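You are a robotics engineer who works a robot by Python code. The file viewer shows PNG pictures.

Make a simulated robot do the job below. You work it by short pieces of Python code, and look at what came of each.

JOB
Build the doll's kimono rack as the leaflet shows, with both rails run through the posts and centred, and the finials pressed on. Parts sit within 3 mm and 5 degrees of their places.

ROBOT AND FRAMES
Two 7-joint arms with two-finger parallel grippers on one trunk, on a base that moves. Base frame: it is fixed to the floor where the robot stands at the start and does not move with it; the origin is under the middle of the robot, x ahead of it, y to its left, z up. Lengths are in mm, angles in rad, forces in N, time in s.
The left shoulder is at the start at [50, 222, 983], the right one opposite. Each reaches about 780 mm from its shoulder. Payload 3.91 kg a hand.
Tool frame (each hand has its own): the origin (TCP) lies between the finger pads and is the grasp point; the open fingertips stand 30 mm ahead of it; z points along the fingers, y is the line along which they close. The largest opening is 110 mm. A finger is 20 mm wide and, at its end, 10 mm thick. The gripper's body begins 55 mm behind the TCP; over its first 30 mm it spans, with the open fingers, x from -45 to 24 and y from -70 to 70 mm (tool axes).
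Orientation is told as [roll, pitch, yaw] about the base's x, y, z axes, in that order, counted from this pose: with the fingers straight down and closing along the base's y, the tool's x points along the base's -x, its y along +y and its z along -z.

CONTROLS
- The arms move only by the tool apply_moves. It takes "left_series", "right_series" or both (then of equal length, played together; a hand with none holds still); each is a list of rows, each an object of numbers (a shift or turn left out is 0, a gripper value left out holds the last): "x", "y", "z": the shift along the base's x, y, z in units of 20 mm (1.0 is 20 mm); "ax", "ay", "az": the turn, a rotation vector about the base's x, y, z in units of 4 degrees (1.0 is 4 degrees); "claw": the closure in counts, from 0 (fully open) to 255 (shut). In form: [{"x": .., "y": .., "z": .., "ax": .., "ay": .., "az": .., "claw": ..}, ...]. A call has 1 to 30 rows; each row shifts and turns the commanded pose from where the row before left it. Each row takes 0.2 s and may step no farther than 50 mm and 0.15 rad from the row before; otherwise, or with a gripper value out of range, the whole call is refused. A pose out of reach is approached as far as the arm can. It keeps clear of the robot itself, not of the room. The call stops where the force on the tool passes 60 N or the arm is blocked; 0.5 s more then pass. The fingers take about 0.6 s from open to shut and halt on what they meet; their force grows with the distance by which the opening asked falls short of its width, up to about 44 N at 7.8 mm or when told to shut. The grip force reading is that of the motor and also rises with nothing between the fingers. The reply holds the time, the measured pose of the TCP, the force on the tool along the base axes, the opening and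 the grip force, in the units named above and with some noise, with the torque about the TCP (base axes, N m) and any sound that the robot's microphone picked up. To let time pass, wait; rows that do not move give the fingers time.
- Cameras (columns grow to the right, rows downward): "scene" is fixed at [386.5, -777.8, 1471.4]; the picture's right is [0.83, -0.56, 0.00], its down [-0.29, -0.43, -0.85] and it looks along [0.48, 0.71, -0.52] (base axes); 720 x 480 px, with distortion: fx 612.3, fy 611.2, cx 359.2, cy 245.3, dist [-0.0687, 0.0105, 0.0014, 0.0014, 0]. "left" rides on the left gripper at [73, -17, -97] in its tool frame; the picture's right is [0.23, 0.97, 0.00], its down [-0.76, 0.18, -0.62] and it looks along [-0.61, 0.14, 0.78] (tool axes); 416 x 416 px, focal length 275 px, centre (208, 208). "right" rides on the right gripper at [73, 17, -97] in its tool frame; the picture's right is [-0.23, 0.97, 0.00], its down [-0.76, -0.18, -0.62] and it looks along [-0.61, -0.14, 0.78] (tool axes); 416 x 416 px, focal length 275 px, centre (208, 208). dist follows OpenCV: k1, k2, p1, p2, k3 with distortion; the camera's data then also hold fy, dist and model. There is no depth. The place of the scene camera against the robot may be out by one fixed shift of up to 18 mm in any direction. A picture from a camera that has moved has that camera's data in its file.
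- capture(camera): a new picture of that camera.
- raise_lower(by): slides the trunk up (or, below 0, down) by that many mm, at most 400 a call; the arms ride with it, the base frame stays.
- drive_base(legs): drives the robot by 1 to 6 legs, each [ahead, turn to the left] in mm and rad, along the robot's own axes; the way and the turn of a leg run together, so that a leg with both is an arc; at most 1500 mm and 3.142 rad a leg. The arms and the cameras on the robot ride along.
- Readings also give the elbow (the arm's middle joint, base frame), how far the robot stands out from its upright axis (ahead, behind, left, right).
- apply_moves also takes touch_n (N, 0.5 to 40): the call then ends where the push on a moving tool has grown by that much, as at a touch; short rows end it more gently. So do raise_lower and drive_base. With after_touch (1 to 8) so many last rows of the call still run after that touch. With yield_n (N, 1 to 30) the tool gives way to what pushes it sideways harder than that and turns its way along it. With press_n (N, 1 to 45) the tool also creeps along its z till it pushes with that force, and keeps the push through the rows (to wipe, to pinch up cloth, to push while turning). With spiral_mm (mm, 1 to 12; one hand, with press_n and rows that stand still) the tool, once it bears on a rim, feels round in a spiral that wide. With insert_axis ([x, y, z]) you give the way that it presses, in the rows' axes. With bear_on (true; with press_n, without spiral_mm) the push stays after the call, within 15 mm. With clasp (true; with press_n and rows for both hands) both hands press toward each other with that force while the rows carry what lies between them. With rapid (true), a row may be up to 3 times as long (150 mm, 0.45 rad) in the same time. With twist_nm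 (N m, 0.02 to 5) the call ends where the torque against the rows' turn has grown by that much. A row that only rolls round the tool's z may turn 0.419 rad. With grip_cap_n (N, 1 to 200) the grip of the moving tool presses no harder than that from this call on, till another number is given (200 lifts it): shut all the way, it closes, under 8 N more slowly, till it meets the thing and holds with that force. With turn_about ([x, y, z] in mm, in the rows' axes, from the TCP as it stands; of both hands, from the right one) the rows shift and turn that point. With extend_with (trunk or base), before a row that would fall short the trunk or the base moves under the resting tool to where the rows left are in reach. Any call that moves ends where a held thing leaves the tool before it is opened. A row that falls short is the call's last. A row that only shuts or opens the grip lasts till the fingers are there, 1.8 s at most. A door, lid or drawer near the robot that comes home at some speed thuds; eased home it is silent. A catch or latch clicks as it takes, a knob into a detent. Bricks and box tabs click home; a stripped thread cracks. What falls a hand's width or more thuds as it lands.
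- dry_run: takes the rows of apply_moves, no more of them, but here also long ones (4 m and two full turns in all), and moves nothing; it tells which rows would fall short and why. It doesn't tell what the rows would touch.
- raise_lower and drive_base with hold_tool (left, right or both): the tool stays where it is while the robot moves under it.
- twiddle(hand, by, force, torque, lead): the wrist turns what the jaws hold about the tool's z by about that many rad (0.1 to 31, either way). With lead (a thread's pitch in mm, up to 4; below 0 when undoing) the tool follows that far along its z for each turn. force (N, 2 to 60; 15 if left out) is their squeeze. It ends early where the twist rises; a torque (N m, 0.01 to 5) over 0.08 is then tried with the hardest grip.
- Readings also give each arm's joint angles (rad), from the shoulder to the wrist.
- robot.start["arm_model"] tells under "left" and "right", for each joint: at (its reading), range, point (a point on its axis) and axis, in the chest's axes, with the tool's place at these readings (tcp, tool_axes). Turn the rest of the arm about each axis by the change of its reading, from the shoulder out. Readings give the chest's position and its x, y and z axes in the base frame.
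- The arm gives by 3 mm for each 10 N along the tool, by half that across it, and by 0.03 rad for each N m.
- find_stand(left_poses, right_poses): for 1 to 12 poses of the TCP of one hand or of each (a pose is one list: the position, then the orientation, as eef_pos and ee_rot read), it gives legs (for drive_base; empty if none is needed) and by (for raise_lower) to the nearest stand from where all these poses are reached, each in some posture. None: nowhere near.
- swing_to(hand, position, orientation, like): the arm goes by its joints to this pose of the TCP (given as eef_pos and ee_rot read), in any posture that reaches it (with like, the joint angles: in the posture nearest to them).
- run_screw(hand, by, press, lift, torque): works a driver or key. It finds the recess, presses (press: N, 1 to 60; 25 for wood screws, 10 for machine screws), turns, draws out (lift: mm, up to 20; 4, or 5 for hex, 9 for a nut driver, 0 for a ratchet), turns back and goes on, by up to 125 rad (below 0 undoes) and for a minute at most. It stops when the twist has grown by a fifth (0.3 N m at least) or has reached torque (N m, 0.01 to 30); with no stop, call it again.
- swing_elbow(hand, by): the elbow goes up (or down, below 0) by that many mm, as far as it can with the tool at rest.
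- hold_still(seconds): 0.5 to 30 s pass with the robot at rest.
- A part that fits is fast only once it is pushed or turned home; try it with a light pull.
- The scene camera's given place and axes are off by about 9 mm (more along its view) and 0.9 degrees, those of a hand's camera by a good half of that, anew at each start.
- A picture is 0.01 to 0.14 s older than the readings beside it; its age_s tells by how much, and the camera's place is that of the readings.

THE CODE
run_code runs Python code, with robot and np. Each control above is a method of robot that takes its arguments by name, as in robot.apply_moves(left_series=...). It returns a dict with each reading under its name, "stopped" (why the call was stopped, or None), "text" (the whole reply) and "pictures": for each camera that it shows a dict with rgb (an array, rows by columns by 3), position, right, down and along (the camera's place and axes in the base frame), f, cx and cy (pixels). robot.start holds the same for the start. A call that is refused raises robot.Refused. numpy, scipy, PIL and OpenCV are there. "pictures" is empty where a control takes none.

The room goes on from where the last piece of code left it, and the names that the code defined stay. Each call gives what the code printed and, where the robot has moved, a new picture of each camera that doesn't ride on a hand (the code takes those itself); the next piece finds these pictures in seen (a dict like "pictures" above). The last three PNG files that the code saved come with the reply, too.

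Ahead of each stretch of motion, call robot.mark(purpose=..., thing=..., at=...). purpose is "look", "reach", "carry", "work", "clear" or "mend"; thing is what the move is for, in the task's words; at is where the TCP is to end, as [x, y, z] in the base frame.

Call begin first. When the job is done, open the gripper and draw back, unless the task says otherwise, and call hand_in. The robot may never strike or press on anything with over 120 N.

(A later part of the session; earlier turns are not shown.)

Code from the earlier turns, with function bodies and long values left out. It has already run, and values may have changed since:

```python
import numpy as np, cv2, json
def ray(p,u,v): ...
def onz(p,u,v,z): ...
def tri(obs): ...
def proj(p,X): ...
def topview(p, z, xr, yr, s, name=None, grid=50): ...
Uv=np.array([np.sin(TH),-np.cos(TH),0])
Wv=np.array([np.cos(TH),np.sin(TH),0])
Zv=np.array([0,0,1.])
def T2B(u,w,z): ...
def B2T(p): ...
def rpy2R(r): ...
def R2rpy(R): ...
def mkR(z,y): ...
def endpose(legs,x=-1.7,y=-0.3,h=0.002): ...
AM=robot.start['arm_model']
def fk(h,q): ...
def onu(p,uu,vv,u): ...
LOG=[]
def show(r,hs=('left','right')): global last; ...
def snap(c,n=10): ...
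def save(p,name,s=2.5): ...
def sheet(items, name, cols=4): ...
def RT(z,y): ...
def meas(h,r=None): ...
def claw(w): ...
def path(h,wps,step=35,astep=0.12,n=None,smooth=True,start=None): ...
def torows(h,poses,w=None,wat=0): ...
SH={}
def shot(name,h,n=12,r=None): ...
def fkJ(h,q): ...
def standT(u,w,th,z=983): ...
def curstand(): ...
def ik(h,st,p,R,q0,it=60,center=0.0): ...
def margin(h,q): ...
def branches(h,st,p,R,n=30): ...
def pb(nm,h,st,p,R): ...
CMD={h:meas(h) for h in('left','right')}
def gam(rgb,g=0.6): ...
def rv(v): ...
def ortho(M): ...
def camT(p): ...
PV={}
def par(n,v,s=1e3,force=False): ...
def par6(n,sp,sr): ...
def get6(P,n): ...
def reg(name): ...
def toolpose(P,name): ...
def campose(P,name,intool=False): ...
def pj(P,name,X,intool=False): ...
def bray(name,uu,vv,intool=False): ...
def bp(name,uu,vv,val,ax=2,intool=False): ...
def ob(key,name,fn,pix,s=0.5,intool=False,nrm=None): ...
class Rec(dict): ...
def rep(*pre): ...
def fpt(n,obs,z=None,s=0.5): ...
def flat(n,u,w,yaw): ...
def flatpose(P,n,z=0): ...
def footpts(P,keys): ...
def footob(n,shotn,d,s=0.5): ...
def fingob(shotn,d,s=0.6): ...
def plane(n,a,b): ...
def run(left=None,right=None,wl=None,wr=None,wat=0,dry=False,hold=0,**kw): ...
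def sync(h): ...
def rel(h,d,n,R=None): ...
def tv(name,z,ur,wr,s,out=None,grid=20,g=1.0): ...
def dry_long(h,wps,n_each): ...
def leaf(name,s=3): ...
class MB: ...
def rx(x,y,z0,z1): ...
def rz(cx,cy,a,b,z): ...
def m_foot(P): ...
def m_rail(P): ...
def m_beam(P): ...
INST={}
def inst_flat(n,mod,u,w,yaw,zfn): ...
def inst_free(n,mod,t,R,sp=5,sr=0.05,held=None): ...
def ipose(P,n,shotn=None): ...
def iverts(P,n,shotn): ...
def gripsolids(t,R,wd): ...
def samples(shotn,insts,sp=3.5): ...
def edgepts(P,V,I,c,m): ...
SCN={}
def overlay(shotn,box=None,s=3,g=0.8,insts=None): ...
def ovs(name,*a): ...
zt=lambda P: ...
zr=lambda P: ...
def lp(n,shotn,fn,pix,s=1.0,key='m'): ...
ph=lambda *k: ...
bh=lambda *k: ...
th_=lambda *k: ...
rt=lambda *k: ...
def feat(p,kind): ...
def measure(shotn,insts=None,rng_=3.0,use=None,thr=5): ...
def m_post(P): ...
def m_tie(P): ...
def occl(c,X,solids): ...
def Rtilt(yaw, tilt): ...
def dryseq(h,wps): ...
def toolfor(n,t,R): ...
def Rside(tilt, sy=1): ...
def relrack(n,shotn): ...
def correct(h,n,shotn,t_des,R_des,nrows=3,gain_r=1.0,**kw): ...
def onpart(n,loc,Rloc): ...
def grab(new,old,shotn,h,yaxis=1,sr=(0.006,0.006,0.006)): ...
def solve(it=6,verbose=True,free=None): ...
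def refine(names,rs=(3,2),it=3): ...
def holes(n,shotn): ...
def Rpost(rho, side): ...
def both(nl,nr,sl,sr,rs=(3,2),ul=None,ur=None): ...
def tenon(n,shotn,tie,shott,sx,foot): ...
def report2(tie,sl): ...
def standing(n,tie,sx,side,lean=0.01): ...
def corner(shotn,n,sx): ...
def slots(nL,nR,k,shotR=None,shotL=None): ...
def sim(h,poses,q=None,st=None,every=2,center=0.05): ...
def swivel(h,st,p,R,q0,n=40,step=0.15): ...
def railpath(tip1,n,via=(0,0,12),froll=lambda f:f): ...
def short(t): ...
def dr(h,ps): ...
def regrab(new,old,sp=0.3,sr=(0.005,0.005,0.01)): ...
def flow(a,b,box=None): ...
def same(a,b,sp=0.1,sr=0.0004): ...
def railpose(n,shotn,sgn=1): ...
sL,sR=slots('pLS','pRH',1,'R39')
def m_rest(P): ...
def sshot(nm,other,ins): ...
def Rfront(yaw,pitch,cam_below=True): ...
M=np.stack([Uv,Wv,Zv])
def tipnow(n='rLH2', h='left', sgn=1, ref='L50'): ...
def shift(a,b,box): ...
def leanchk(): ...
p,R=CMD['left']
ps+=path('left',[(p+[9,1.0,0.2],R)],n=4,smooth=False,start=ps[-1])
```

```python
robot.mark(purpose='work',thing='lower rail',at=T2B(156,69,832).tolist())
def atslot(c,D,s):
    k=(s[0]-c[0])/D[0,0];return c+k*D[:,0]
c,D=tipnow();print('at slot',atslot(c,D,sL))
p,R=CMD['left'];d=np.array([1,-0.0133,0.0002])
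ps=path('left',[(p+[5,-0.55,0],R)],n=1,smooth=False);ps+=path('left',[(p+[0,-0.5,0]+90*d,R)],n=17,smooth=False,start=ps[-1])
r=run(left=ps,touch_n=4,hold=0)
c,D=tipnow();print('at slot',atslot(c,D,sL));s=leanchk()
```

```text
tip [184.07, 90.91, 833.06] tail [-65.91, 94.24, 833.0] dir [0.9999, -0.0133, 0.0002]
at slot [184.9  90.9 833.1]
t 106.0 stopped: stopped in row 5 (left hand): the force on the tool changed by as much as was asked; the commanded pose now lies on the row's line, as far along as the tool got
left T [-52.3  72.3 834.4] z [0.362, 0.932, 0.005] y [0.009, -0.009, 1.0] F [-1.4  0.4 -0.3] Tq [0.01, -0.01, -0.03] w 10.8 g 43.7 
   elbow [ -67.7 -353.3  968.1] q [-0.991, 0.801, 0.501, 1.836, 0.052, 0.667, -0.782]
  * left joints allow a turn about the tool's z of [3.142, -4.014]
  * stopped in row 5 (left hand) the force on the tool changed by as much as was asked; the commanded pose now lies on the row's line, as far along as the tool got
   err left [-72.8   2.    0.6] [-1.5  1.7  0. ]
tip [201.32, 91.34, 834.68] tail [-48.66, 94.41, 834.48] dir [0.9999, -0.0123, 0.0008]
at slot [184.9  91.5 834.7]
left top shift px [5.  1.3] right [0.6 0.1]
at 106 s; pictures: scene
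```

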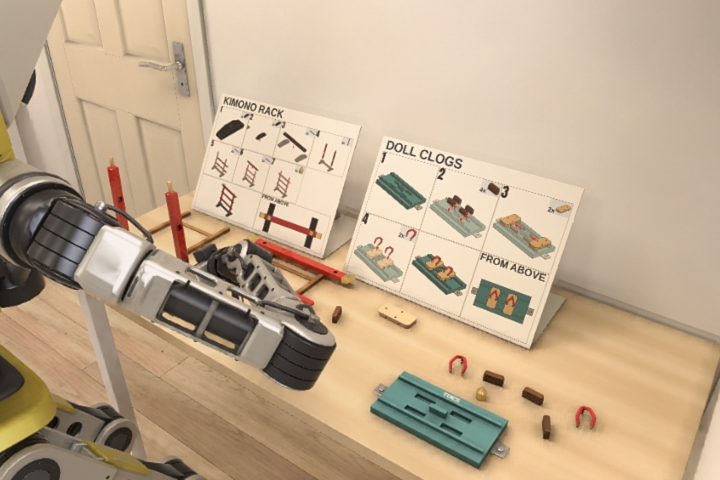

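```python
def handpts(h,w):
    def box(x,y,z,n=6):
        return np.array(np.meshgrid(*[np.linspace(a,b,max(2,int((b-a)/n)+1)) for a,b in(x,y,z)])).reshape(3,-1).T
    s=1 if h=='right' else -1;out={}
    out['fing']=np.vstack([box((-10,10),(w/2,w/2+10),(10,30),3),box((-10,10),(-w/2-10,-w/2),(10,30),3),box((-11,11),(w/2,w/2+19),(-55,10),4),box((-11,11),(-w/2-19,-w/2),(-55,10),4)])
    out['body']=np.vstack([box((-45,24),(-70,70),(-85,-55)),box((-50,50),(-70,70),(-130,-85),8),box((-50,50),(-50,50),(-240,-130),10)])
    out['cam']=box((24,98),(s*17-30,s*17+30),(-128,-75))
    return out
def bdist(X,b):
    lo,hi=np.array(b[0]),np.array(b[1]);return np.linalg.norm(np.maximum(np.maximum(lo-X,X-hi),0),axis=1).min()
BOX={'postL':((177,82.5,772),(193,98.5,1008)),'postR':((376.5,80,772),(392.5,96,1008)),'tie':((163,76,760),(406,102,772)),'footL':((170,35,740),(198,146,761)),'footR':((370,32,740),(398,143,761)),'rail1':((-50,84,826),(410,98,840)),'fin1':((478,43,740),(502,67,772)),'table':((22,0,700),(1300,600,741))}
def clear(h,poses,w,boxes=None):
    HP=handpts(h,w);res={}
    for i,(p,R) in enumerate(poses):
        for k,X in HP.items():
            Y=p+X@R.T
            for n,b in (boxes or BOX).items():
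                d=bdist(Y,b)
                if d<res.get((k,n),(30,))[0]: res[(k,n)]=(round(d,1),i+1)
    print('  '.join('%s-%s %.1f@%d'%(k+v) for k,v in res.items()))
def propath(yaw,pitch,zc=872,gap=0):
    Rf=Rfront(np.radians(yaw),np.radians(pitch));pf=np.array([193.2+gap,91,zc])-Rf@[-10,-13,30]
    p,R=CMD['right']
    wps=[(p-32*R[:,2]+[0,0,4],R),(np.array([432,35,862.]),Rfront(np.radians(78),np.radians(28))),(np.array([350,22,pf[2]+4]),Rfront(np.radians((yaw+62)/2),np.radians(pitch))),(pf+[30,-8,2],Rf),(pf+[10,0,0],Rf)]
    return path('right',wps,step=32,astep=0.11),pf,Rf
sync('right')
for yaw,pitch in((45,25),(55,25),(50,35)):
    ps,pf,Rf=propath(yaw,pitch);print(yaw,pitch,pf,len(ps));clear('right',ps[1:],26);print(dr('right',ps+[(pf,Rf)]))
```

```text
45 25 [206.2  59.6 875.6] 13
fing-postR 14.0@2  fing-rail1 0.0@1  body-postR 14.4@8  fing-postL 9.9@12
('6', 'joint 4, 7 at its end (1 is at the shoulder)')
55 25 [211.5  62.3 875.6] 12
fing-postR 14.0@2  fing-rail1 0.0@1  body-postR 7.0@7  fing-postL 10.2@11
('6', 'joint 4, 7 at its end (1 is at the shoulder)')
50 35 [208.1  61.6 881. ] 12
fing-postR 14.3@1  fing-rail1 0.0@1  body-postR 4.9@7  fing-postL 10.2@11
('6', 'joint 4, 7 at its end (1 is at the shoulder)')
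at 106 s; pictures: scene
```

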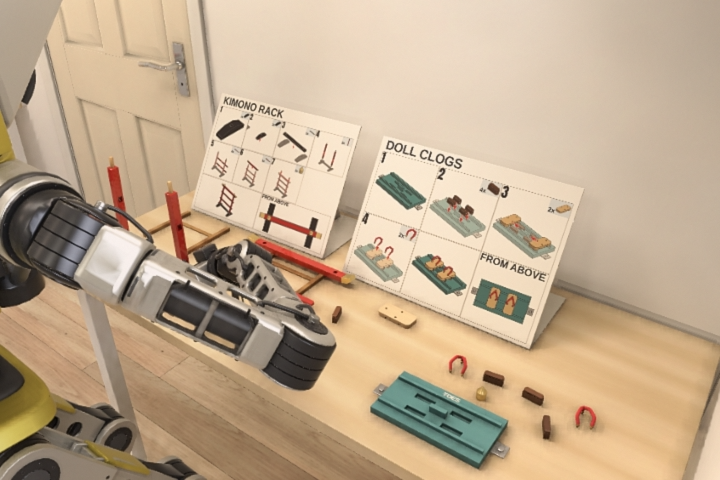

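```python
print(AM['right']['range']);print(AM['left']['range'])
ps,pf,Rf=propath(50,25)
sim('right',ps+[(pf,Rf)],every=1)
st=curstand()
for yaw,pitch in((45,25),(55,25),(60,15),(45,40)):
    ps,pf,Rf=propath(yaw,pitch);pb('%d %d'%(yaw,pitch),'right',st,pf,Rf)
print(robot.dry_run(right_series=torows('right',[(pf,Rf)]))['text'])
```

```text
[[-1.15192, 2.96706], [-0.40143, 2.56563], [-2.56563, 2.56563], [0.03491, 2.51327], [-2.86234, 2.86234], [-2.00713, 2.00713], [-3.00197, 3.00197]]
[[-1.15192, 2.96706], [-0.40143, 2.56563], [-2.56563, 2.56563], [0.03491, 2.51327], [-2.86234, 2.86234], [-2.00713, 2.00713], [-3.00197, 3.00197]]
1 [424.  88. 823.] [0.72, 0.93, -1.21, 2.05, -1.35, 0.66, 2.17] 0.0 elbow [827. -71. 952.]
2 [437.  77. 839.] [0.71, 1.02, -1.19, 2.15, -1.37, 0.62, 2.24] 0.0 elbow [843. -86. 967.]
3 [434.  50. 854.] [0.71, 1.11, -1.25, 2.32, -1.66, 0.47, 2.57] 0.0 elbow [ 856. -101.  981.]
4 [422.  33. 864.] [0.05, 0.83, -0.58, 2.45, -2.01, 0.83, 2.71] 0.0 elbow [ 811. -175.  884.]
5 [399.  30. 869.] [0.0, 0.7, -0.62, 2.5, -2.3, 0.89, 2.9] 0.0 elbow [ 780. -185.  856.]
6 [376.  26. 874.] [-0.13, 0.43, -0.59, 2.5, -2.53, 1.03, 2.87] 11.4 elbow [ 712. -220.  817.]
7 [353.  23. 879.] [-0.2, 0.26, -0.68, 2.5, -2.8, 1.06, 2.91] 13.7 elbow [ 662. -246.  804.]
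8 [324.  29. 879.] [-0.6, -0.38, -0.49, 2.47, -2.8, 1.26, 2.19] 18.5 elbow [ 479. -341.  856.]
9 [294.  38. 879.] [-0.58, -0.38, -0.52, 2.38, -2.8, 1.15, 2.2] 40.7 elbow [ 478. -335.  853.]
10 [263.  46. 878.] [-0.54, -0.38, -0.56, 2.28, -2.8, 1.05, 2.22] 61.7 elbow [ 478. -326.  849.]
11 [233.  55. 877.] [-0.48, -0.38, -0.59, 2.17, -2.8, 0.96, 2.25] 80.2 elbow [ 477. -313.  842.]
12 [219.  61. 876.] [-0.43, -0.38, -0.6, 2.11, -2.8, 0.93, 2.28] 85.8 elbow [ 477. -300.  837.]
13 [209.  61. 876.] [-0.42, -0.38, -0.62, 2.08, -2.8, 0.91, 2.29] 90.6 elbow [ 477. -296.  836.]
45 25
    ('N', '+', -1) 0.04 [-0.3, -0.35, -0.92, 2.07, 2.82, 0.98, 2.95] [ 481. -269.  825.]
    ('N', '-', -1) 0.44 [0.76, 0.06, -1.55, 2.07, -0.16, -1.3, 1.05] [597.   4. 875.]
55 25
    ('N', '-', -1) 0.41 [1.18, 0.13, -1.8, 2.1, 0.0, -1.1, 1.37] [619.  73. 975.]
60 15
    ('N', '+', -1) 0.05 [1.22, 0.18, -1.94, 2.08, 2.81, 0.93, -1.53] [636.  74. 982.]
    ('N', '-', -1) 0.44 [1.07, 0.23, -1.81, 2.08, -0.3, -0.88, 1.42] [649.  54. 945.]
45 40
    ('N', '+', -1) 0.25 [1.61, -0.12, -1.9, 2.03, -2.61, 1.22, -1.45] [ 546.   93. 1097.]
    ('N', '-', -1) 0.36 [1.31, -0.05, -1.72, 2.03, 0.42, -1.37, 1.4] [ 567.   85. 1012.]
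every row is in reach
at 106 s; pictures: scene
```

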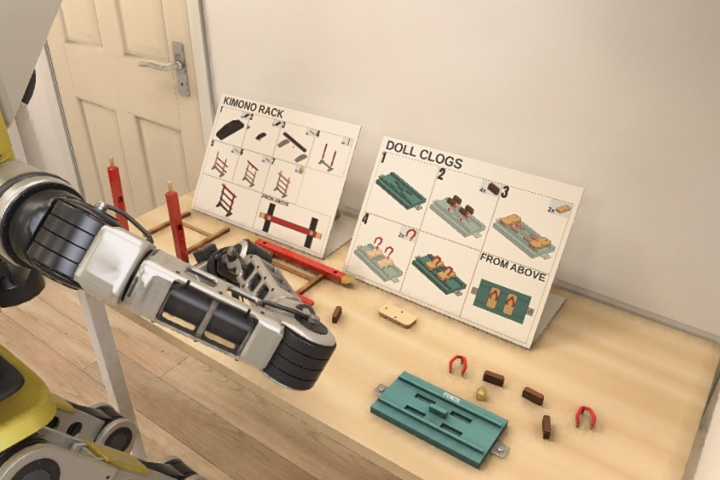

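```python
rad=np.radians
BOX.pop('rail1',None);BOX['rail1']=((-50,84,826),(205,98,841))
def propath(yaw,pitch,y1=88,y2=75,p1=20,w1=20,w2=5,zc=872):
    Rf=Rfront(rad(yaw),rad(pitch));pf=np.array([193.2,91,zc])-Rf@[-10,-13,30]
    p,R=CMD['right']
    wps=[(p-32*R[:,2]+[0,0,2],R),(np.array([432,w1+12,850.]),Rfront(rad(y1),rad(p1))),(np.array([385,w1-8,860.]),Rfront(rad((y1*2+y2)/3),rad(p1))),(np.array([310,w2+10,pf[2]]),Rfront(rad(y2),rad(pitch))),(pf+[28,-8,0],Rfront(rad(yaw),rad(pitch))),(pf+[10,0,0],Rf)]
    return path('right',wps,step=32,astep=0.11),pf,Rf
for a in((55,20,88,72,20),(55,15,90,75,15),(55,20,80,65,12),(52,12,80,65,10),(55,25,95,75,25)):
    ps,pf,Rf=propath(*a);print(a,pf,len(ps));clear('right',ps[1:],26);print(dr('right',ps+[(pf,Rf)]))
ps,pf,Rf=propath(55,15,90,75,15);sim('right',ps,every=1)
```

```text
(55, 20, 88, 72, 20) [211.6  62.2 872.9] 12
fing-postR 12.7@2  cam-fin1 29.1@3  body-postR 7.1@6  fing-postL 10.2@11  fing-rail1 12.8@11
ok
(55, 15, 90, 75, 15) [211.6  62.2 870.1] 13
fing-postR 10.9@2  cam-fin1 15.4@4  body-postR 7.0@7  fing-postL 10.2@12  fing-rail1 11.9@12
ok
(55, 20, 80, 65, 12) [211.6  62.2 872.9] 13
fing-postR 12.9@2  cam-fin1 27.3@4  cam-table 28.9@4  body-postR 16.5@8  fing-postL 10.2@12  fing-rail1 12.8@12
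ok
(52, 12, 80, 65, 10) [210.   61.4 868.5] 13
fing-postR 13.0@2  cam-fin1 24.6@4  cam-table 26.0@4  body-postR 19.2@9  fing-postL 10.2@12  fing-rail1 11.5@12
ok
(55, 25, 95, 75, 25) [211.5  62.3 875.6] 12
fing-postR 13.2@1  body-postR 4.1@6  fing-postL 10.2@11  fing-rail1 13.9@11
ok
1 [423.  88. 822.] [0.72, 0.93, -1.21, 2.05, -1.35, 0.66, 2.17] 0.0 elbow [827. -71. 951.]
2 [438.  80. 834.] [0.68, 1.0, -1.16, 2.09, -1.26, 0.66, 2.09] 0.0 elbow [840. -86. 960.]
3 [435.  57. 842.] [0.57, 1.04, -1.12, 2.14, -1.14, 0.59, 1.94] 0.0 elbow [ 846. -106.  956.]
4 [432.  35. 849.] [0.45, 1.06, -1.06, 2.19, -1.0, 0.55, 1.76] 0.0 elbow [ 850. -126.  951.]
5 [408.  22. 855.] [0.49, 1.04, -1.16, 2.26, -1.17, 0.41, 1.93] 0.0 elbow [ 845. -117.  948.]
6 [381.  12. 861.] [0.65, 0.99, -1.39, 2.33, -1.6, 0.23, 2.38] 0.0 elbow [837. -91. 951.]
7 [352.  13. 864.] [-0.09, 0.49, -0.6, 2.34, -1.99, 0.87, 2.4] 0.0 elbow [ 728. -209.  823.]
8 [322.  15. 868.] [-0.1, 0.37, -0.66, 2.35, -2.22, 0.88, 2.52] 0.0 elbow [ 693. -214.  809.]
9 [298.  22. 870.] [-0.13, 0.23, -0.71, 2.32, -2.43, 0.89, 2.59] 0.0 elbow [ 654. -226.  800.]
10 [277.  33. 870.] [-0.18, 0.1, -0.73, 2.28, -2.63, 0.88, 2.63] 0.0 elbow [ 614. -241.  796.]
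11 [257.  45. 870.] [-0.24, -0.04, -0.76, 2.23, -2.81, 0.86, 2.65] 0.0 elbow [ 573. -258.  800.]
12 [235.  56. 870.] [-0.5, -0.4, -0.66, 2.15, -2.85, 0.89, 2.24] 0.0 elbow [ 471. -315.  847.]
13 [222.  62. 870.] [-0.45, -0.4, -0.67, 2.1, -2.85, 0.86, 2.27] 6.1 elbow [ 471. -304.  842.]
at 106 s; pictures: scene
```

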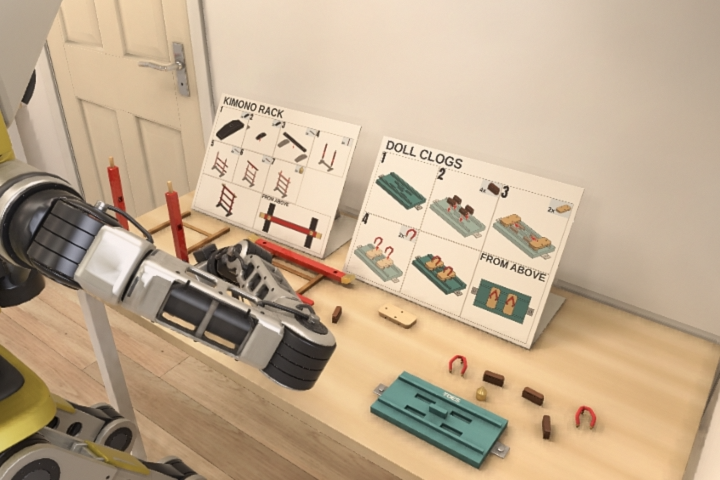

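```python
ps,pf,Rf=propath(52,15,80,65,12,w1=16,w2=2)
ps=[CMD['right']]+ps+[(pf+[5,0,0],Rf),(pf+[2,0,0],Rf)]
clear('right',ps[2:],27);t=dr('right',ps);print(t)
assert t=='ok'
robot.mark(purpose='reach',thing='left post (to prop it)',at=T2B(*pf).tolist())
r=run(right=ps,wr=27,hold=0)
show(r);sync('left')
c,D=tipnow();s=leanchk()
shot('R43','right');save(SH['R43'],'a.png',2.5)
```

```text
fing-postR 13.0@2  cam-fin1 29.4@4  cam-table 29.0@4  body-postR 21.4@9  fing-postL 2.5@14  fing-rail1 11.7@14
ok
t 110.3 stopped: None
right T [210.1  60.9 870.1] z [-0.757, 0.598, -0.263] y [-0.62, -0.785, -0.001] F [ 0.2  0.2 -0.7] Tq [0.04, -0.01, 0.0] w 27.1 g 0.3 
   elbow [624.2  52.8 934.8] q [1.026, 0.15, -1.819, 2.075, -0.33, -1.103, 1.435]
  * right joints allow a turn about the tool's z of [2.269, -5.411]
   err right [-2.  -0.4 -0. ] [-2.1 -3.5 -5.5]
t 110.3 stopped: None
left T [-52.   71.9 833.9] z [0.364, 0.931, 0.005] y [0.009, -0.009, 1.0] F [-0.5 -0.3 -1. ] Tq [-0.0, 0.09, -0.03] w 10.8 g 43.9 
   elbow [ -66.7 -352.8  970.1] q [-0.991, 0.801, 0.499, 1.834, 0.058, 0.668, -0.789]
right T [210.1  60.9 870.1] z [-0.757, 0.598, -0.263] y [-0.62, -0.785, -0.001] F [ 0.2  0.2 -0.7] Tq [0.04, -0.01, 0.0] w 27.1 g 0.3 
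   elbow [624.2  52.8 934.8] q [1.026, 0.15, -1.819, 2.075, -0.33, -1.103, 1.435]
  * right joints allow a turn about the tool's z of [2.269, -5.411]
tip [201.67, 90.51, 834.18] tail [-48.31, 94.08, 833.98] dir [0.9999, -0.0143, 0.0008]
left top shift px [-0.1 -0. ] right [ 0.7 -0. ]
at 110 s; pictures: scene, a.png
```

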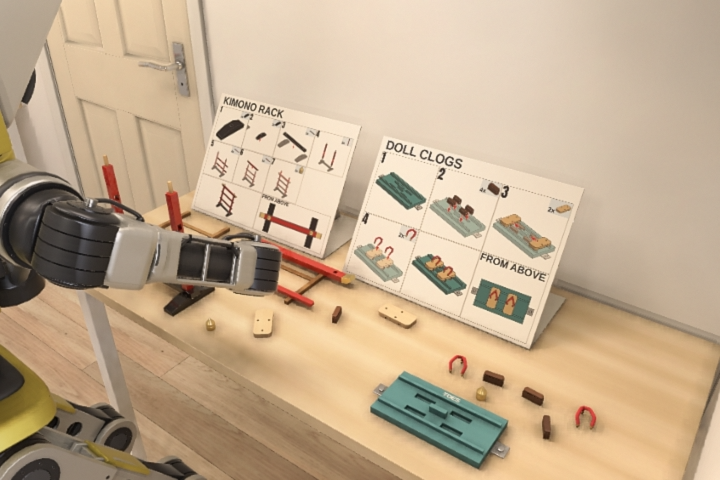

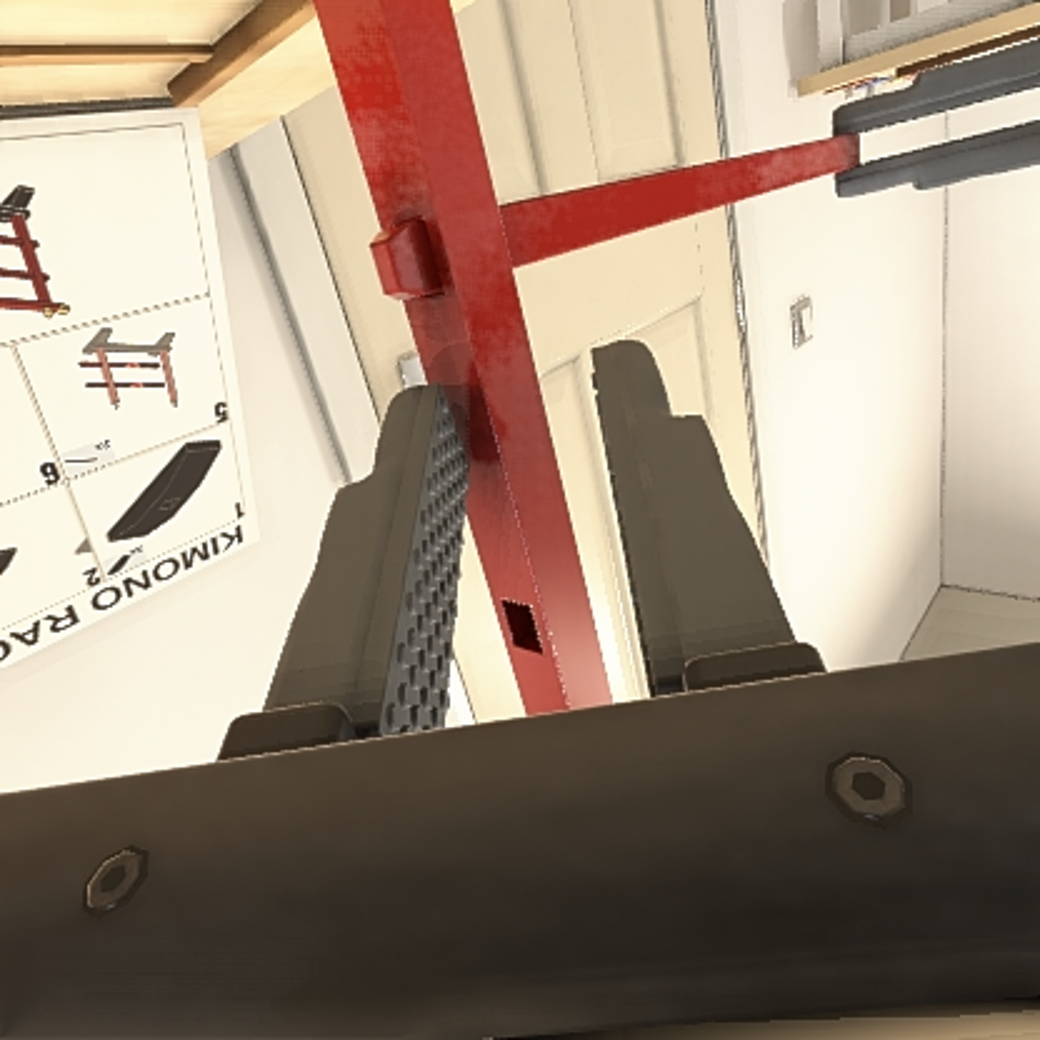

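```python
a,A=ipose(PV,'pLS');inst_free('pL2','post',a,A,sp=(1.5,1.5,1.5),sr=(0.01,0.015,0.04))
b,B=ipose(PV,'pRH','R42');inst_free('pR2','post',b,B,sp=(1.5,1.5,0.3),sr=(0.003,0.003,0.02))
regrab('rLH3','rLH2',sp=0.3,sr=(0.003,0.005,0.004))
shot('L51','left');reg('L51');reg('R43');SH['L51']['other']='R43';SH['R43']['other']='L51'
SCN['L51']=(['rLH3'],None);SCN['R43']=(['rLH3','pL2'],None)
refine(['L51','R43'],rs=(5,3,2))
railpose('rLH3','L51');print(slots('pL2','pR2',1));rep('pL2','rLH3','dR43','dL51')
ovs('a.png',('R43',(110,0,400,300),3.5))
s=snap('scene');sheet([(s['rgb'],165,240,90,6)],'b.png')
```

```text
tip [202.26, 89.82, 832.39] tail [-47.69, 94.08, 834.75] dir [0.9998, -0.017, -0.0095] roll -0.0046
(array([185.5,  91.5, 833.2]), array([385.1,  87.5, 831.9]))
pL2.rx=-0.0006(0.0054)  pL2.ry=-0.0095(0.0047)  pL2.rz=0.0152(0.0077)  pL2.x=1.15(0.69)  pL2.y=1.17(0.72)  pL2.z=1.23(0.54)
rLH3.rx=0.0022(0.0029)  rLH3.ry=-0.0041(0.0025)  rLH3.rz=0.0086(0.0017)  rLH3.x=0.05(0.17)  rLH3.y=0.03(0.10)  rLH3.z=0.11(0.25)
dR43.rx=-0.0001(0.0009)  dR43.ry=-0.0004(0.0008)  dR43.rz=0.0004(0.0009)  dR43.x=-0.31(0.43)  dR43.y=-0.55(0.39)  dR43.z=0.23(0.37)
dL51.rx=-0.0000(0.0009)  dL51.ry=0.0008(0.0009)  dL51.rz=-0.0001(0.0009)  dL51.x=0.18(0.44)  dL51.y=0.42(0.40)  dL51.z=-0.37(0.37)
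at 110 s; pictures: a.png, b.png
```

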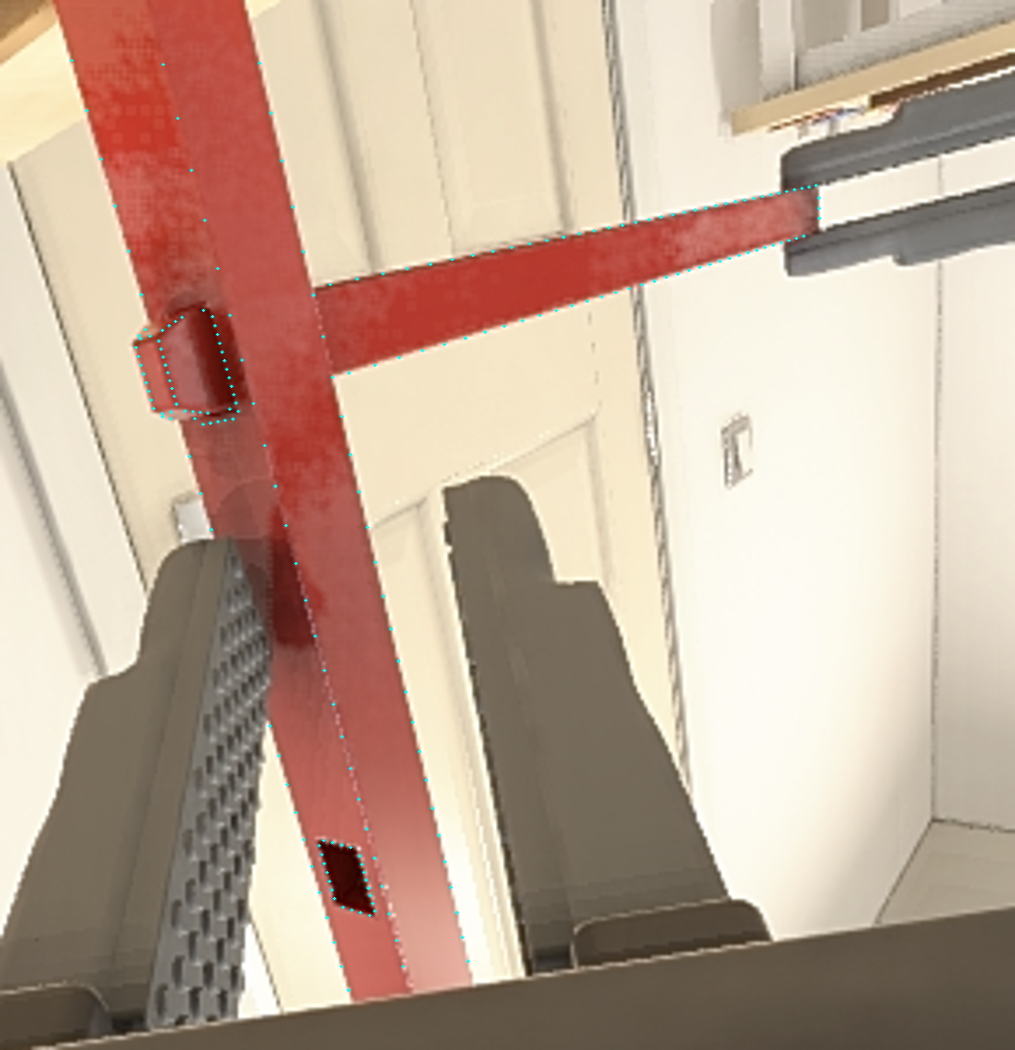

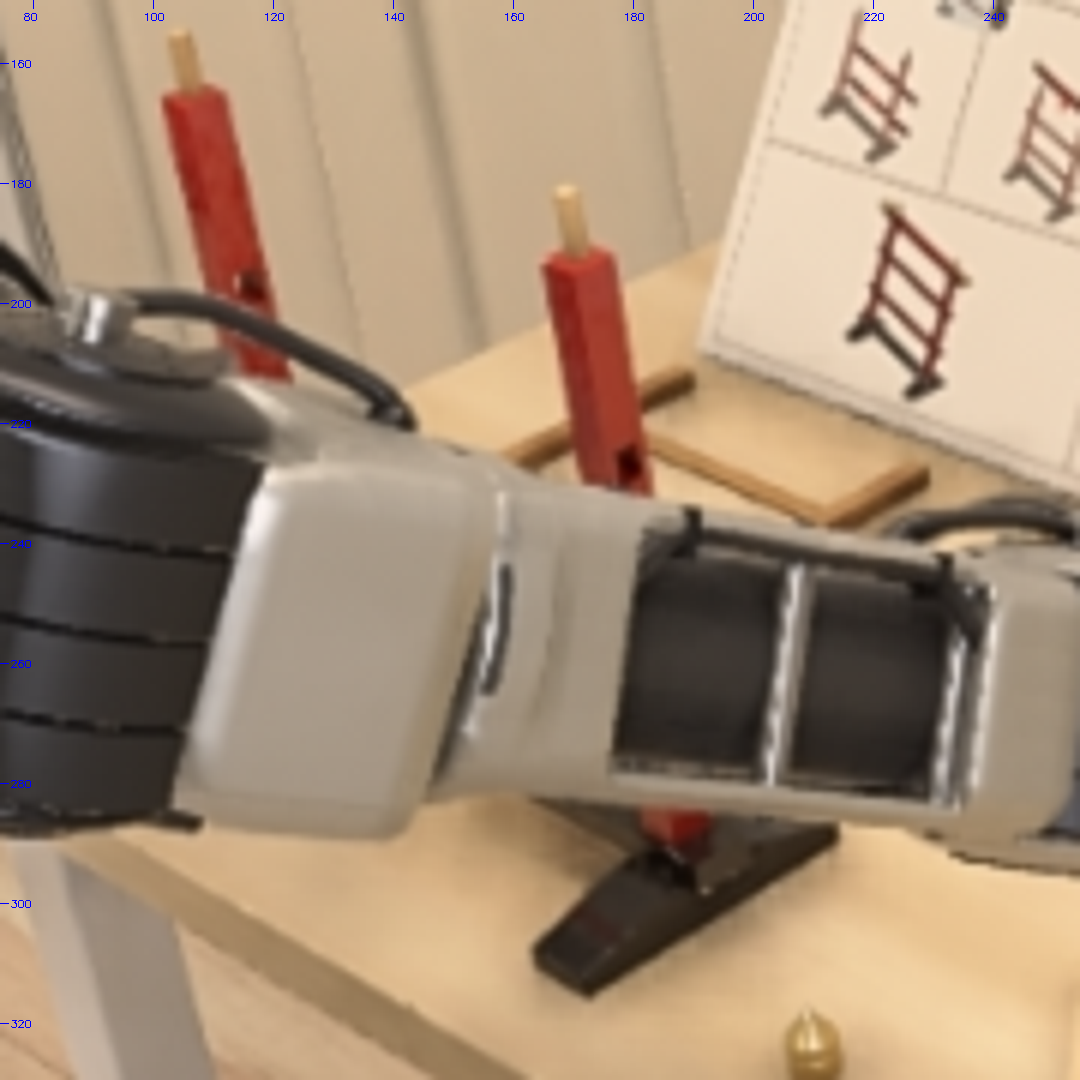

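```python
def mean_ft(sec=1.0):
    r=robot.hold_still(seconds=sec);show(r);return r
r=mean_ft(1.0)
print(r['text'])
sheet([(gam(SH['R43']['rgb'],0.7),168,103,28,16)],'a.png')
```

```text
t 111.3 stopped: None
left T [-51.9  72.  834. ] z [0.364, 0.931, 0.005] y [0.009, -0.009, 1.0] F [ 0.3  0.2 -0.8] Tq [-0.01, 0.12, 0.01] w 10.8 g 44.6 
   elbow [ -66.7 -352.8  970.1] q [-0.991, 0.801, 0.499, 1.836, 0.058, 0.668, -0.789]
right T [210.2  60.8 870.1] z [-0.758, 0.598, -0.263] y [-0.619, -0.785, -0.0] F [-1.  -0.3 -0.3] Tq [0.0, 0.04, -0.02] w 27.1 g 0.1 
   elbow [624.2  52.8 934.8] q [1.026, 0.15, -1.82, 2.075, -0.33, -1.101, 1.435]
  * left_mean force [-0.38, -0.18, -0.5]
  * right_mean force [-0.05, -0.05, -0.11]
t: 111.3
left_eef_pos: [496.4, 652.2, 834.0]
left_ee_rot: [1.576, 0.012, -1.598]
left_force: [0.3, -0.2, -0.8]
left_mean force: [-0.38, -0.18, -0.5]
left_wrist_torque: [0.11, 0.05, 0.01]
left_gripper_width: 10.8
left_finger_force: 44.6
left_joint angles: [-0.991, 0.801, 0.499, 1.836, 0.058, 0.668, -0.789]
left_elbow: [91.6, 522.4, 970.1]
right_eef_pos: [574.5, 401.7, 870.1]
right_ee_rot: [-0.001, -1.305, 1.249]
right_force: [-0.6, 0.8, -0.3]
right_mean force: [-0.05, -0.05, -0.11]
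right_wrist_torque: [0.04, 0.01, -0.02]
right_gripper_width: 27.1
right_finger_force: 0.1
right_joint angles: [1.026, 0.15, -1.82, 2.075, -0.33, -1.101, 1.435]
right_elbow: [707.0, 9.4, 934.8]
trunk travel left (down, up): [-333.0, 149.0]
robot x, y, heading: [338.6, 141.6, 0.336]
stands out: [374.0, 293.0, 564.0, 313.0]
chest position: [337.7, 140.4, 1091.7]
chest axes: [[0.9431, 0.3325, 0.0], [-0.3325, 0.9431, 0.0], [0.0, 0.0, 1.0]]
at 111 s; pictures: scene, a.png
```

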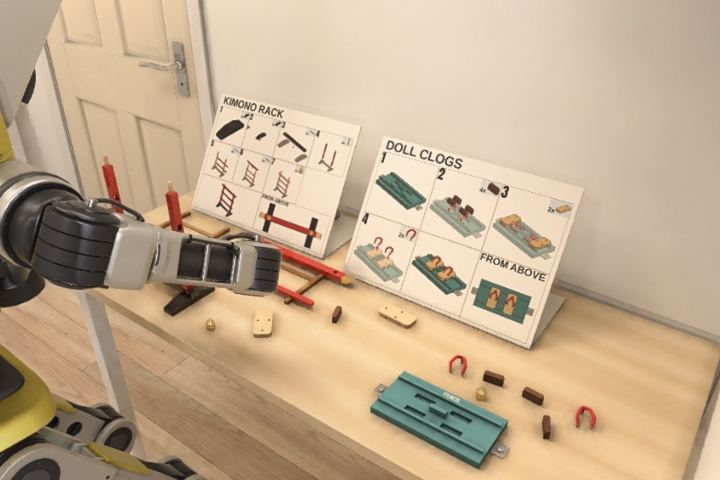

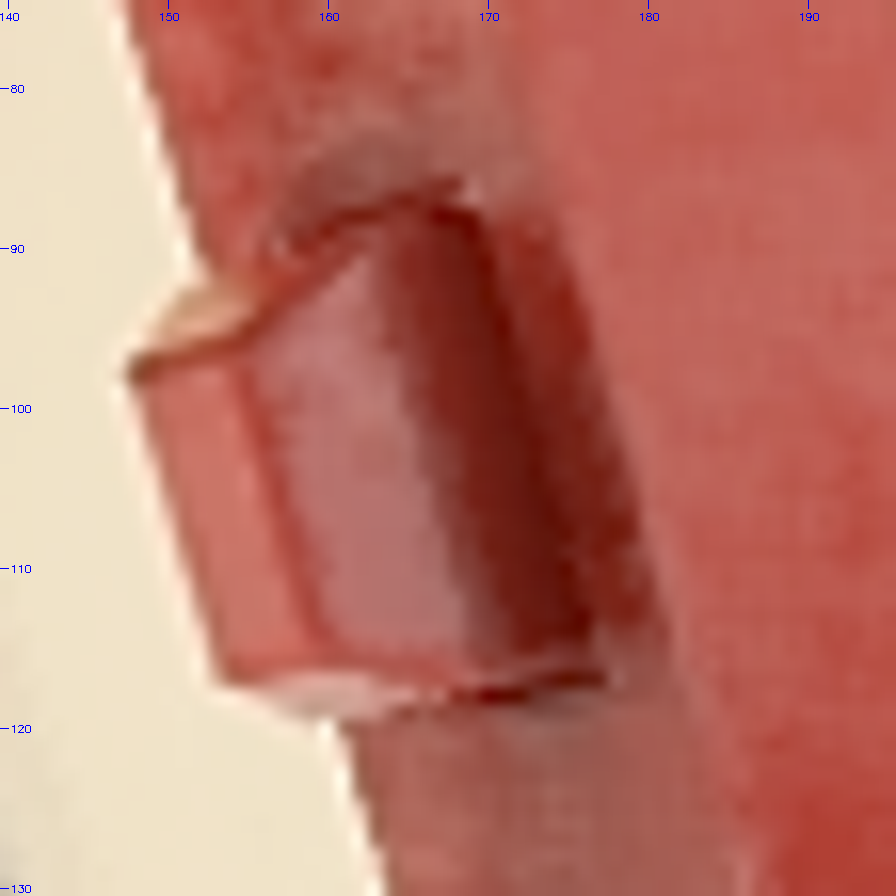

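```python
robot.mark(purpose='work',thing='lower rail',at=T2B(115,70,832).tolist())
sync('left');p,R=CMD['left'];d=np.array([1,-0.0133,0.0])
ps=path('left',[(p+[4,0,-1.4],R)],n=1,smooth=False);ps+=path('left',[(p+[0,0,-1.4]+163*d,R)],n=26,smooth=False,start=ps[-1])
r=run(left=ps,touch_n=4,hold=3)
c,D=tipnow();print('at slot',atslot(c,D,sL));s=leanchk()
shot('R44','right');save(SH['R44'],'a.png',2.5)
```

```text
t 118.8 stopped: None
left T [109.3  68.9 833.7] z [0.364, 0.932, -0.001] y [0.017, -0.006, 1.0] F [ 0.1 -0.5 -1.3] Tq [-0.03, 0.05, 0.03] w 10.8 g 44.0 
   elbow [ -10.7 -378.1  917.5] q [-0.885, 0.552, 0.178, 2.225, -0.115, 0.279, -0.995]
  * left_mean force [-0.04, -0.03, -0.2]
  * right_mean force [0.14, 0.14, 0.03]
  * left joints allow a turn about the tool's z of [2.967, -5.236]
   err left [-1.8 -0.9  1.1] [-3.4  7.8  0.1]
tip [363.06, 87.43, 831.9] tail [113.09, 91.03, 833.69] dir [0.9999, -0.0144, -0.0072]
at slot [184.9  90.  833.2]
left top shift px [ 0.1 -0.6] right [ 0.7 -0. ]
at 119 s; pictures: scene, a.png
```

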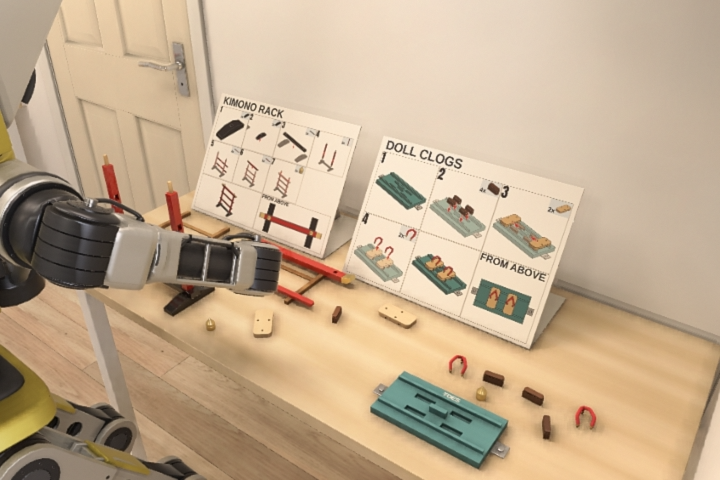

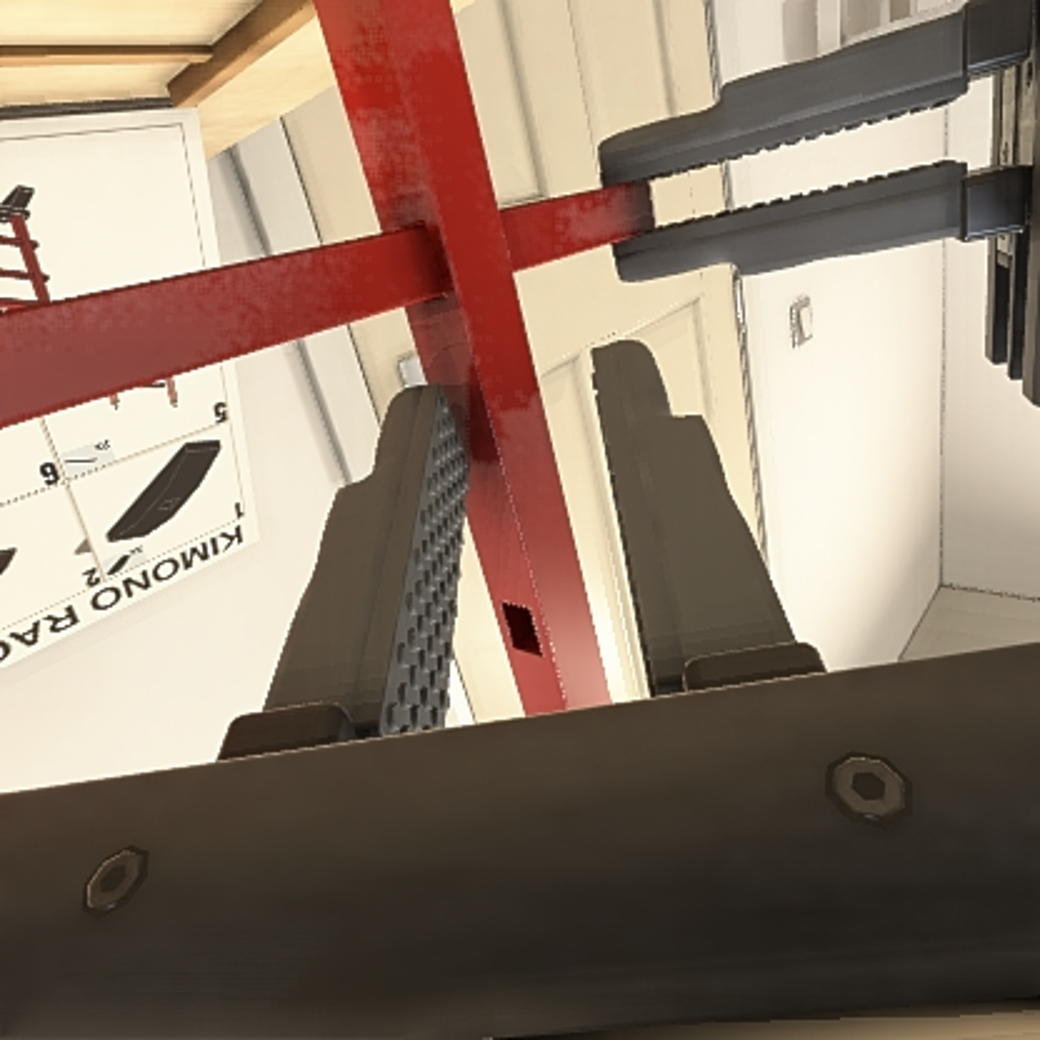

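```python
a,A=ipose(PV,'pL2');inst_free('pL3','post',a,A,sp=(0.5,0.7,1.5),sr=(0.01,0.005,0.04))
regrab('rLH4','rLH2',sp=0.3,sr=(0.003,0.005,0.006))
shot('L52','left');reg('L52');reg('R44');SH['L52']['other']='R44';SH['R44']['other']='L52';same('R43','R44')
SCN['L52']=(['rLH4'],None);SCN['R44']=(['rLH4','pL3'],None)
sshot('S6','R44',['pL3','pR2'])
refine(['L52','R44'],rs=(5,3,2))
railpose('rLH4','L52');print(slots('pL3','pR2',1));print(slots('pL2','pR2',1));rep('pL3','rLH4','dR44','dL52')
ovs('a.png',('R44',(0,0,400,300),3))
ovs('b.png',('S6',(90,140,220,330),6))
```

```text
tip [364.86, 88.32, 831.03] tail [114.91, 91.76, 833.98] dir [0.9998, -0.0138, -0.0118] roll -0.0017
(array([185.7,  91.2, 833.2]), array([385.1,  87.5, 831.9]))
(array([185.4,  91.4, 833. ]), array([385.1,  87.5, 831.9]))
pL3.rx=0.0008(0.0031)  pL3.ry=0.0037(0.0026)  pL3.rz=-0.0030(0.0079)  pL3.x=-0.00(0.36)  pL3.y=-0.25(0.42)  pL3.z=0.07(0.29)
rLH4.rx=0.0003(0.0029)  rLH4.ry=-0.0007(0.0041)  rLH4.rz=0.0055(0.0018)  rLH4.x=-0.04(0.17)  rLH4.y=0.01(0.10)  rLH4.z=0.38(0.24)
dR44.rx=0.0000(0.0007)  dR44.ry=-0.0003(0.0006)  dR44.rz=-0.0001(0.0006)  dR44.x=-0.49(0.29)  dR44.y=-0.47(0.27)  dR44.z=0.18(0.26)
dL52.rx=-0.0000(0.0009)  dL52.ry=-0.0000(0.0009)  dL52.rz=-0.0001(0.0009)  dL52.x=0.58(0.45)  dL52.y=0.79(0.37)  dL52.z=-0.06(0.27)
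at 119 s; pictures: a.png, b.png
```

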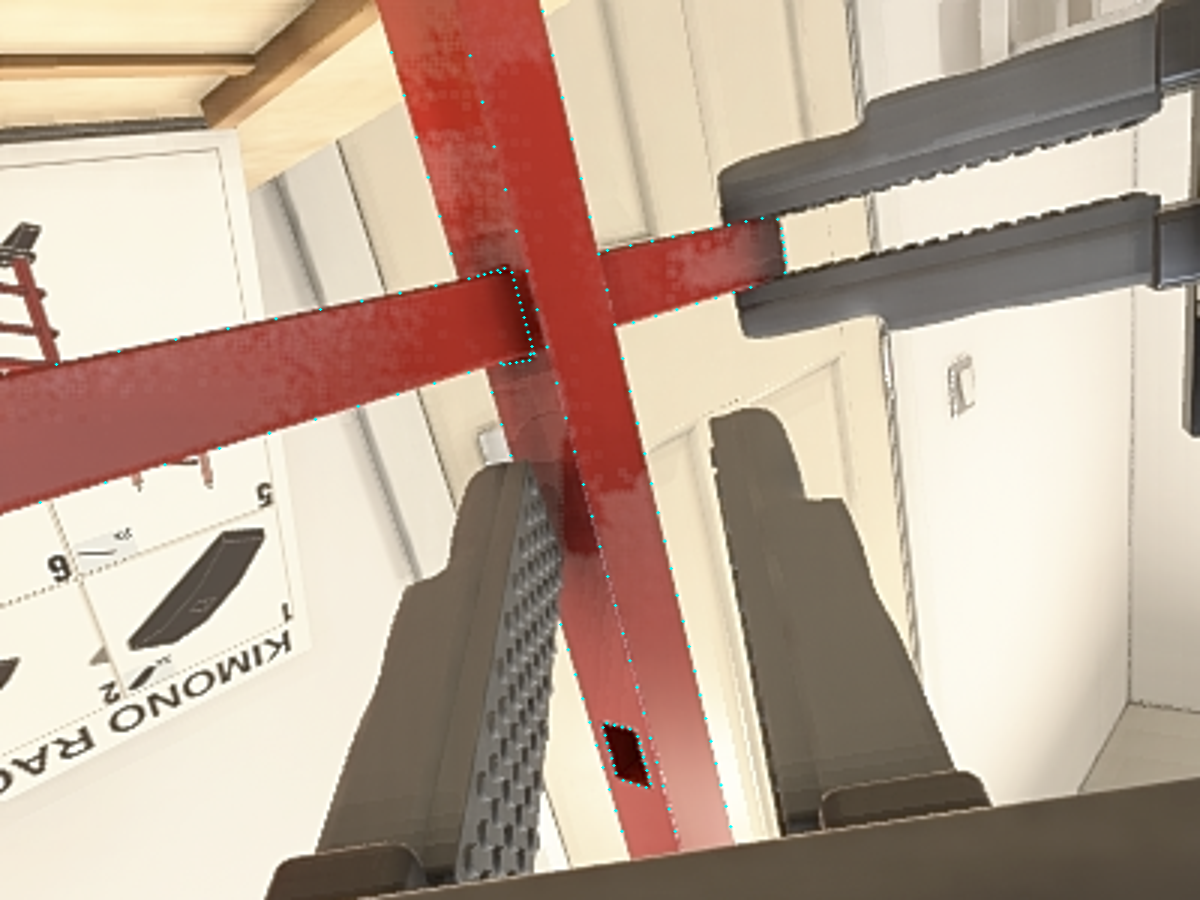

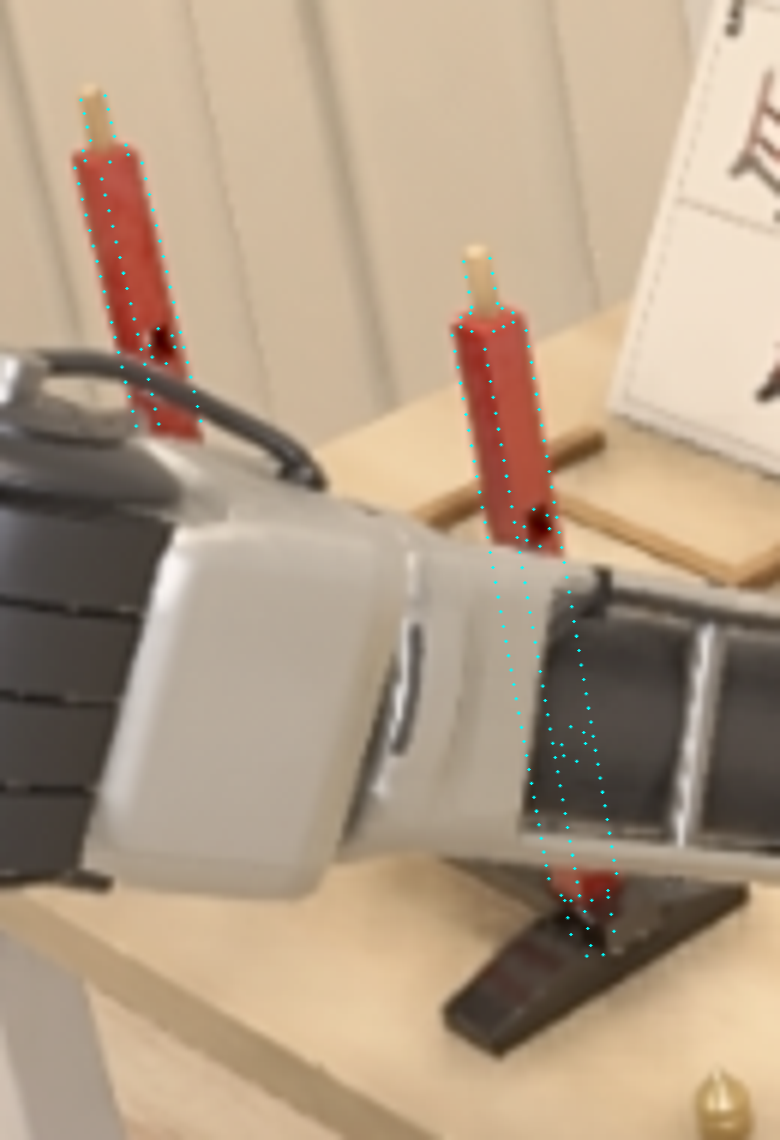

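```python
def pivot(h,c,rvec,d):
    p,R=CMD[h];Q=rv(rvec);return np.array(c)+Q@(p-np.array(c))+np.array(d,float),Q@R
sync('left')
tg=pivot('left',[185,90.5,833],[0,-0.013,0.004],[8,-0.1,-0.6])
r=run(left=path('left',[tg],n=3,smooth=False),hold=2)
c,D=tipnow('rLH4',ref='L52');print('at slot',atslot(c,D,sL),atslot(c,D,[380]))
s=leanchk()
regrab('rLH5','rLH4',sp=0.15,sr=(0.002,0.002,0.003));a,A=ipose(PV,'pL3');inst_free('pL4','post',a,A,sp=(0.5,0.7,1.5),sr=(0.01,0.005,0.04))
both('L53','R45',['rLH5'],['rLH5','pL4'],rs=None);same('R44','R45');refine(['L53','R45'],rs=(4,3,2))
railpose('rLH5','L53');print(slots('pL4','pR2',1));print(slots('pL3','pR2',1))
```

```text
t 119.9 stopped: None
left T [119.6  69.7 831.4] z [0.364, 0.932, 0.006] y [0.001, -0.007, 1.0] F [ 0.4  0.8 -0.8] Tq [-0.06, 0.02, -0.02] w 10.8 g 44.0 
   elbow [  -2.3 -378.5  910.4] q [-0.866, 0.534, 0.147, 2.227, -0.122, 0.269, -1.002]
  * left_mean force [0.25, -0.3, -0.2]
  * right_mean force [-0.3, -0.39, -0.01]
  * left joints allow a turn about the tool's z of [2.967, -5.236]
   err left [ 2.2  1.3 -0.7] [ 1.1 -3.5 -4.1]
tip [375.18, 89.17, 832.95] tail [125.21, 92.63, 831.77] dir [0.9999, -0.0138, 0.0047]
at slot [184.9  91.8 832. ] [380.   89.1 833. ]
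left top shift px [ 0.4 -0.1] right [0.8 0. ]
tip [373.84, 89.25, 832.97] tail [123.86, 92.91, 832.46] dir [0.9999, -0.0146, 0.0021] roll -0.0026
(array([185.6,  91.7, 832.7]), array([385.1,  87.5, 831.9]))
(array([185.7,  91.1, 833.1]), array([385.1,  87.5, 831.9]))
at 120 s; pictures: scene
```

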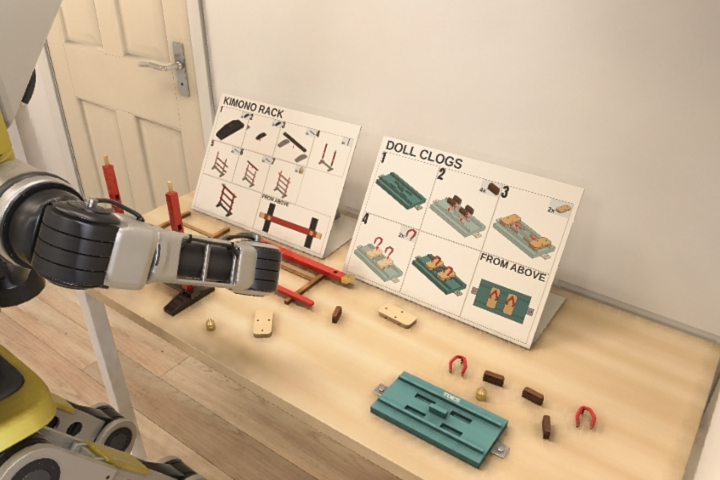

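```python
robot.mark(purpose='work',thing='lower rail',at=T2B(134,69,832).tolist())
sync('left');p,R=CMD['left']
r=run(left=path('left',[(p+[14,-0.5,0.1],R)],n=5,smooth=False),touch_n=3,hold=2)
c,D=tipnow('rLH5',ref='L53');print('at slot',atslot(c,D,sL),atslot(c,D,[380]))
s=leanchk();sheet([(s['rgb'],165,240,90,6)],'b.png')
```

```text
t 121.5 stopped: None
left T [133.7  70.4 833.1] z [0.362, 0.932, 0.005] y [0.001, -0.006, 1.0] F [-0.9 -0.8 -0.1] Tq [0.0, 0.03, -0.02] w 10.8 g 43.8 
   elbow [   5.8 -381.5  907.7] q [-0.852, 0.506, 0.106, 2.248, -0.147, 0.239, -1.025]
  * left_mean force [0.22, 0.38, -0.31]
  * right_mean force [-0.09, 0.15, -0.03]
  * left joints allow a turn about the tool's z of [2.967, -5.236]
   err left [0.1 1.2 1.6] [-0.9  0.4  2. ]
tip [387.86, 90.45, 834.56] tail [137.88, 93.6, 834.13] dir [0.9999, -0.0126, 0.0017]
at slot [184.9  93.  834.2] [380.   90.5 834.6]
left top shift px [ 0.6 -0.3] right [2.8 1.1]
at 122 s; pictures: scene, b.png
```

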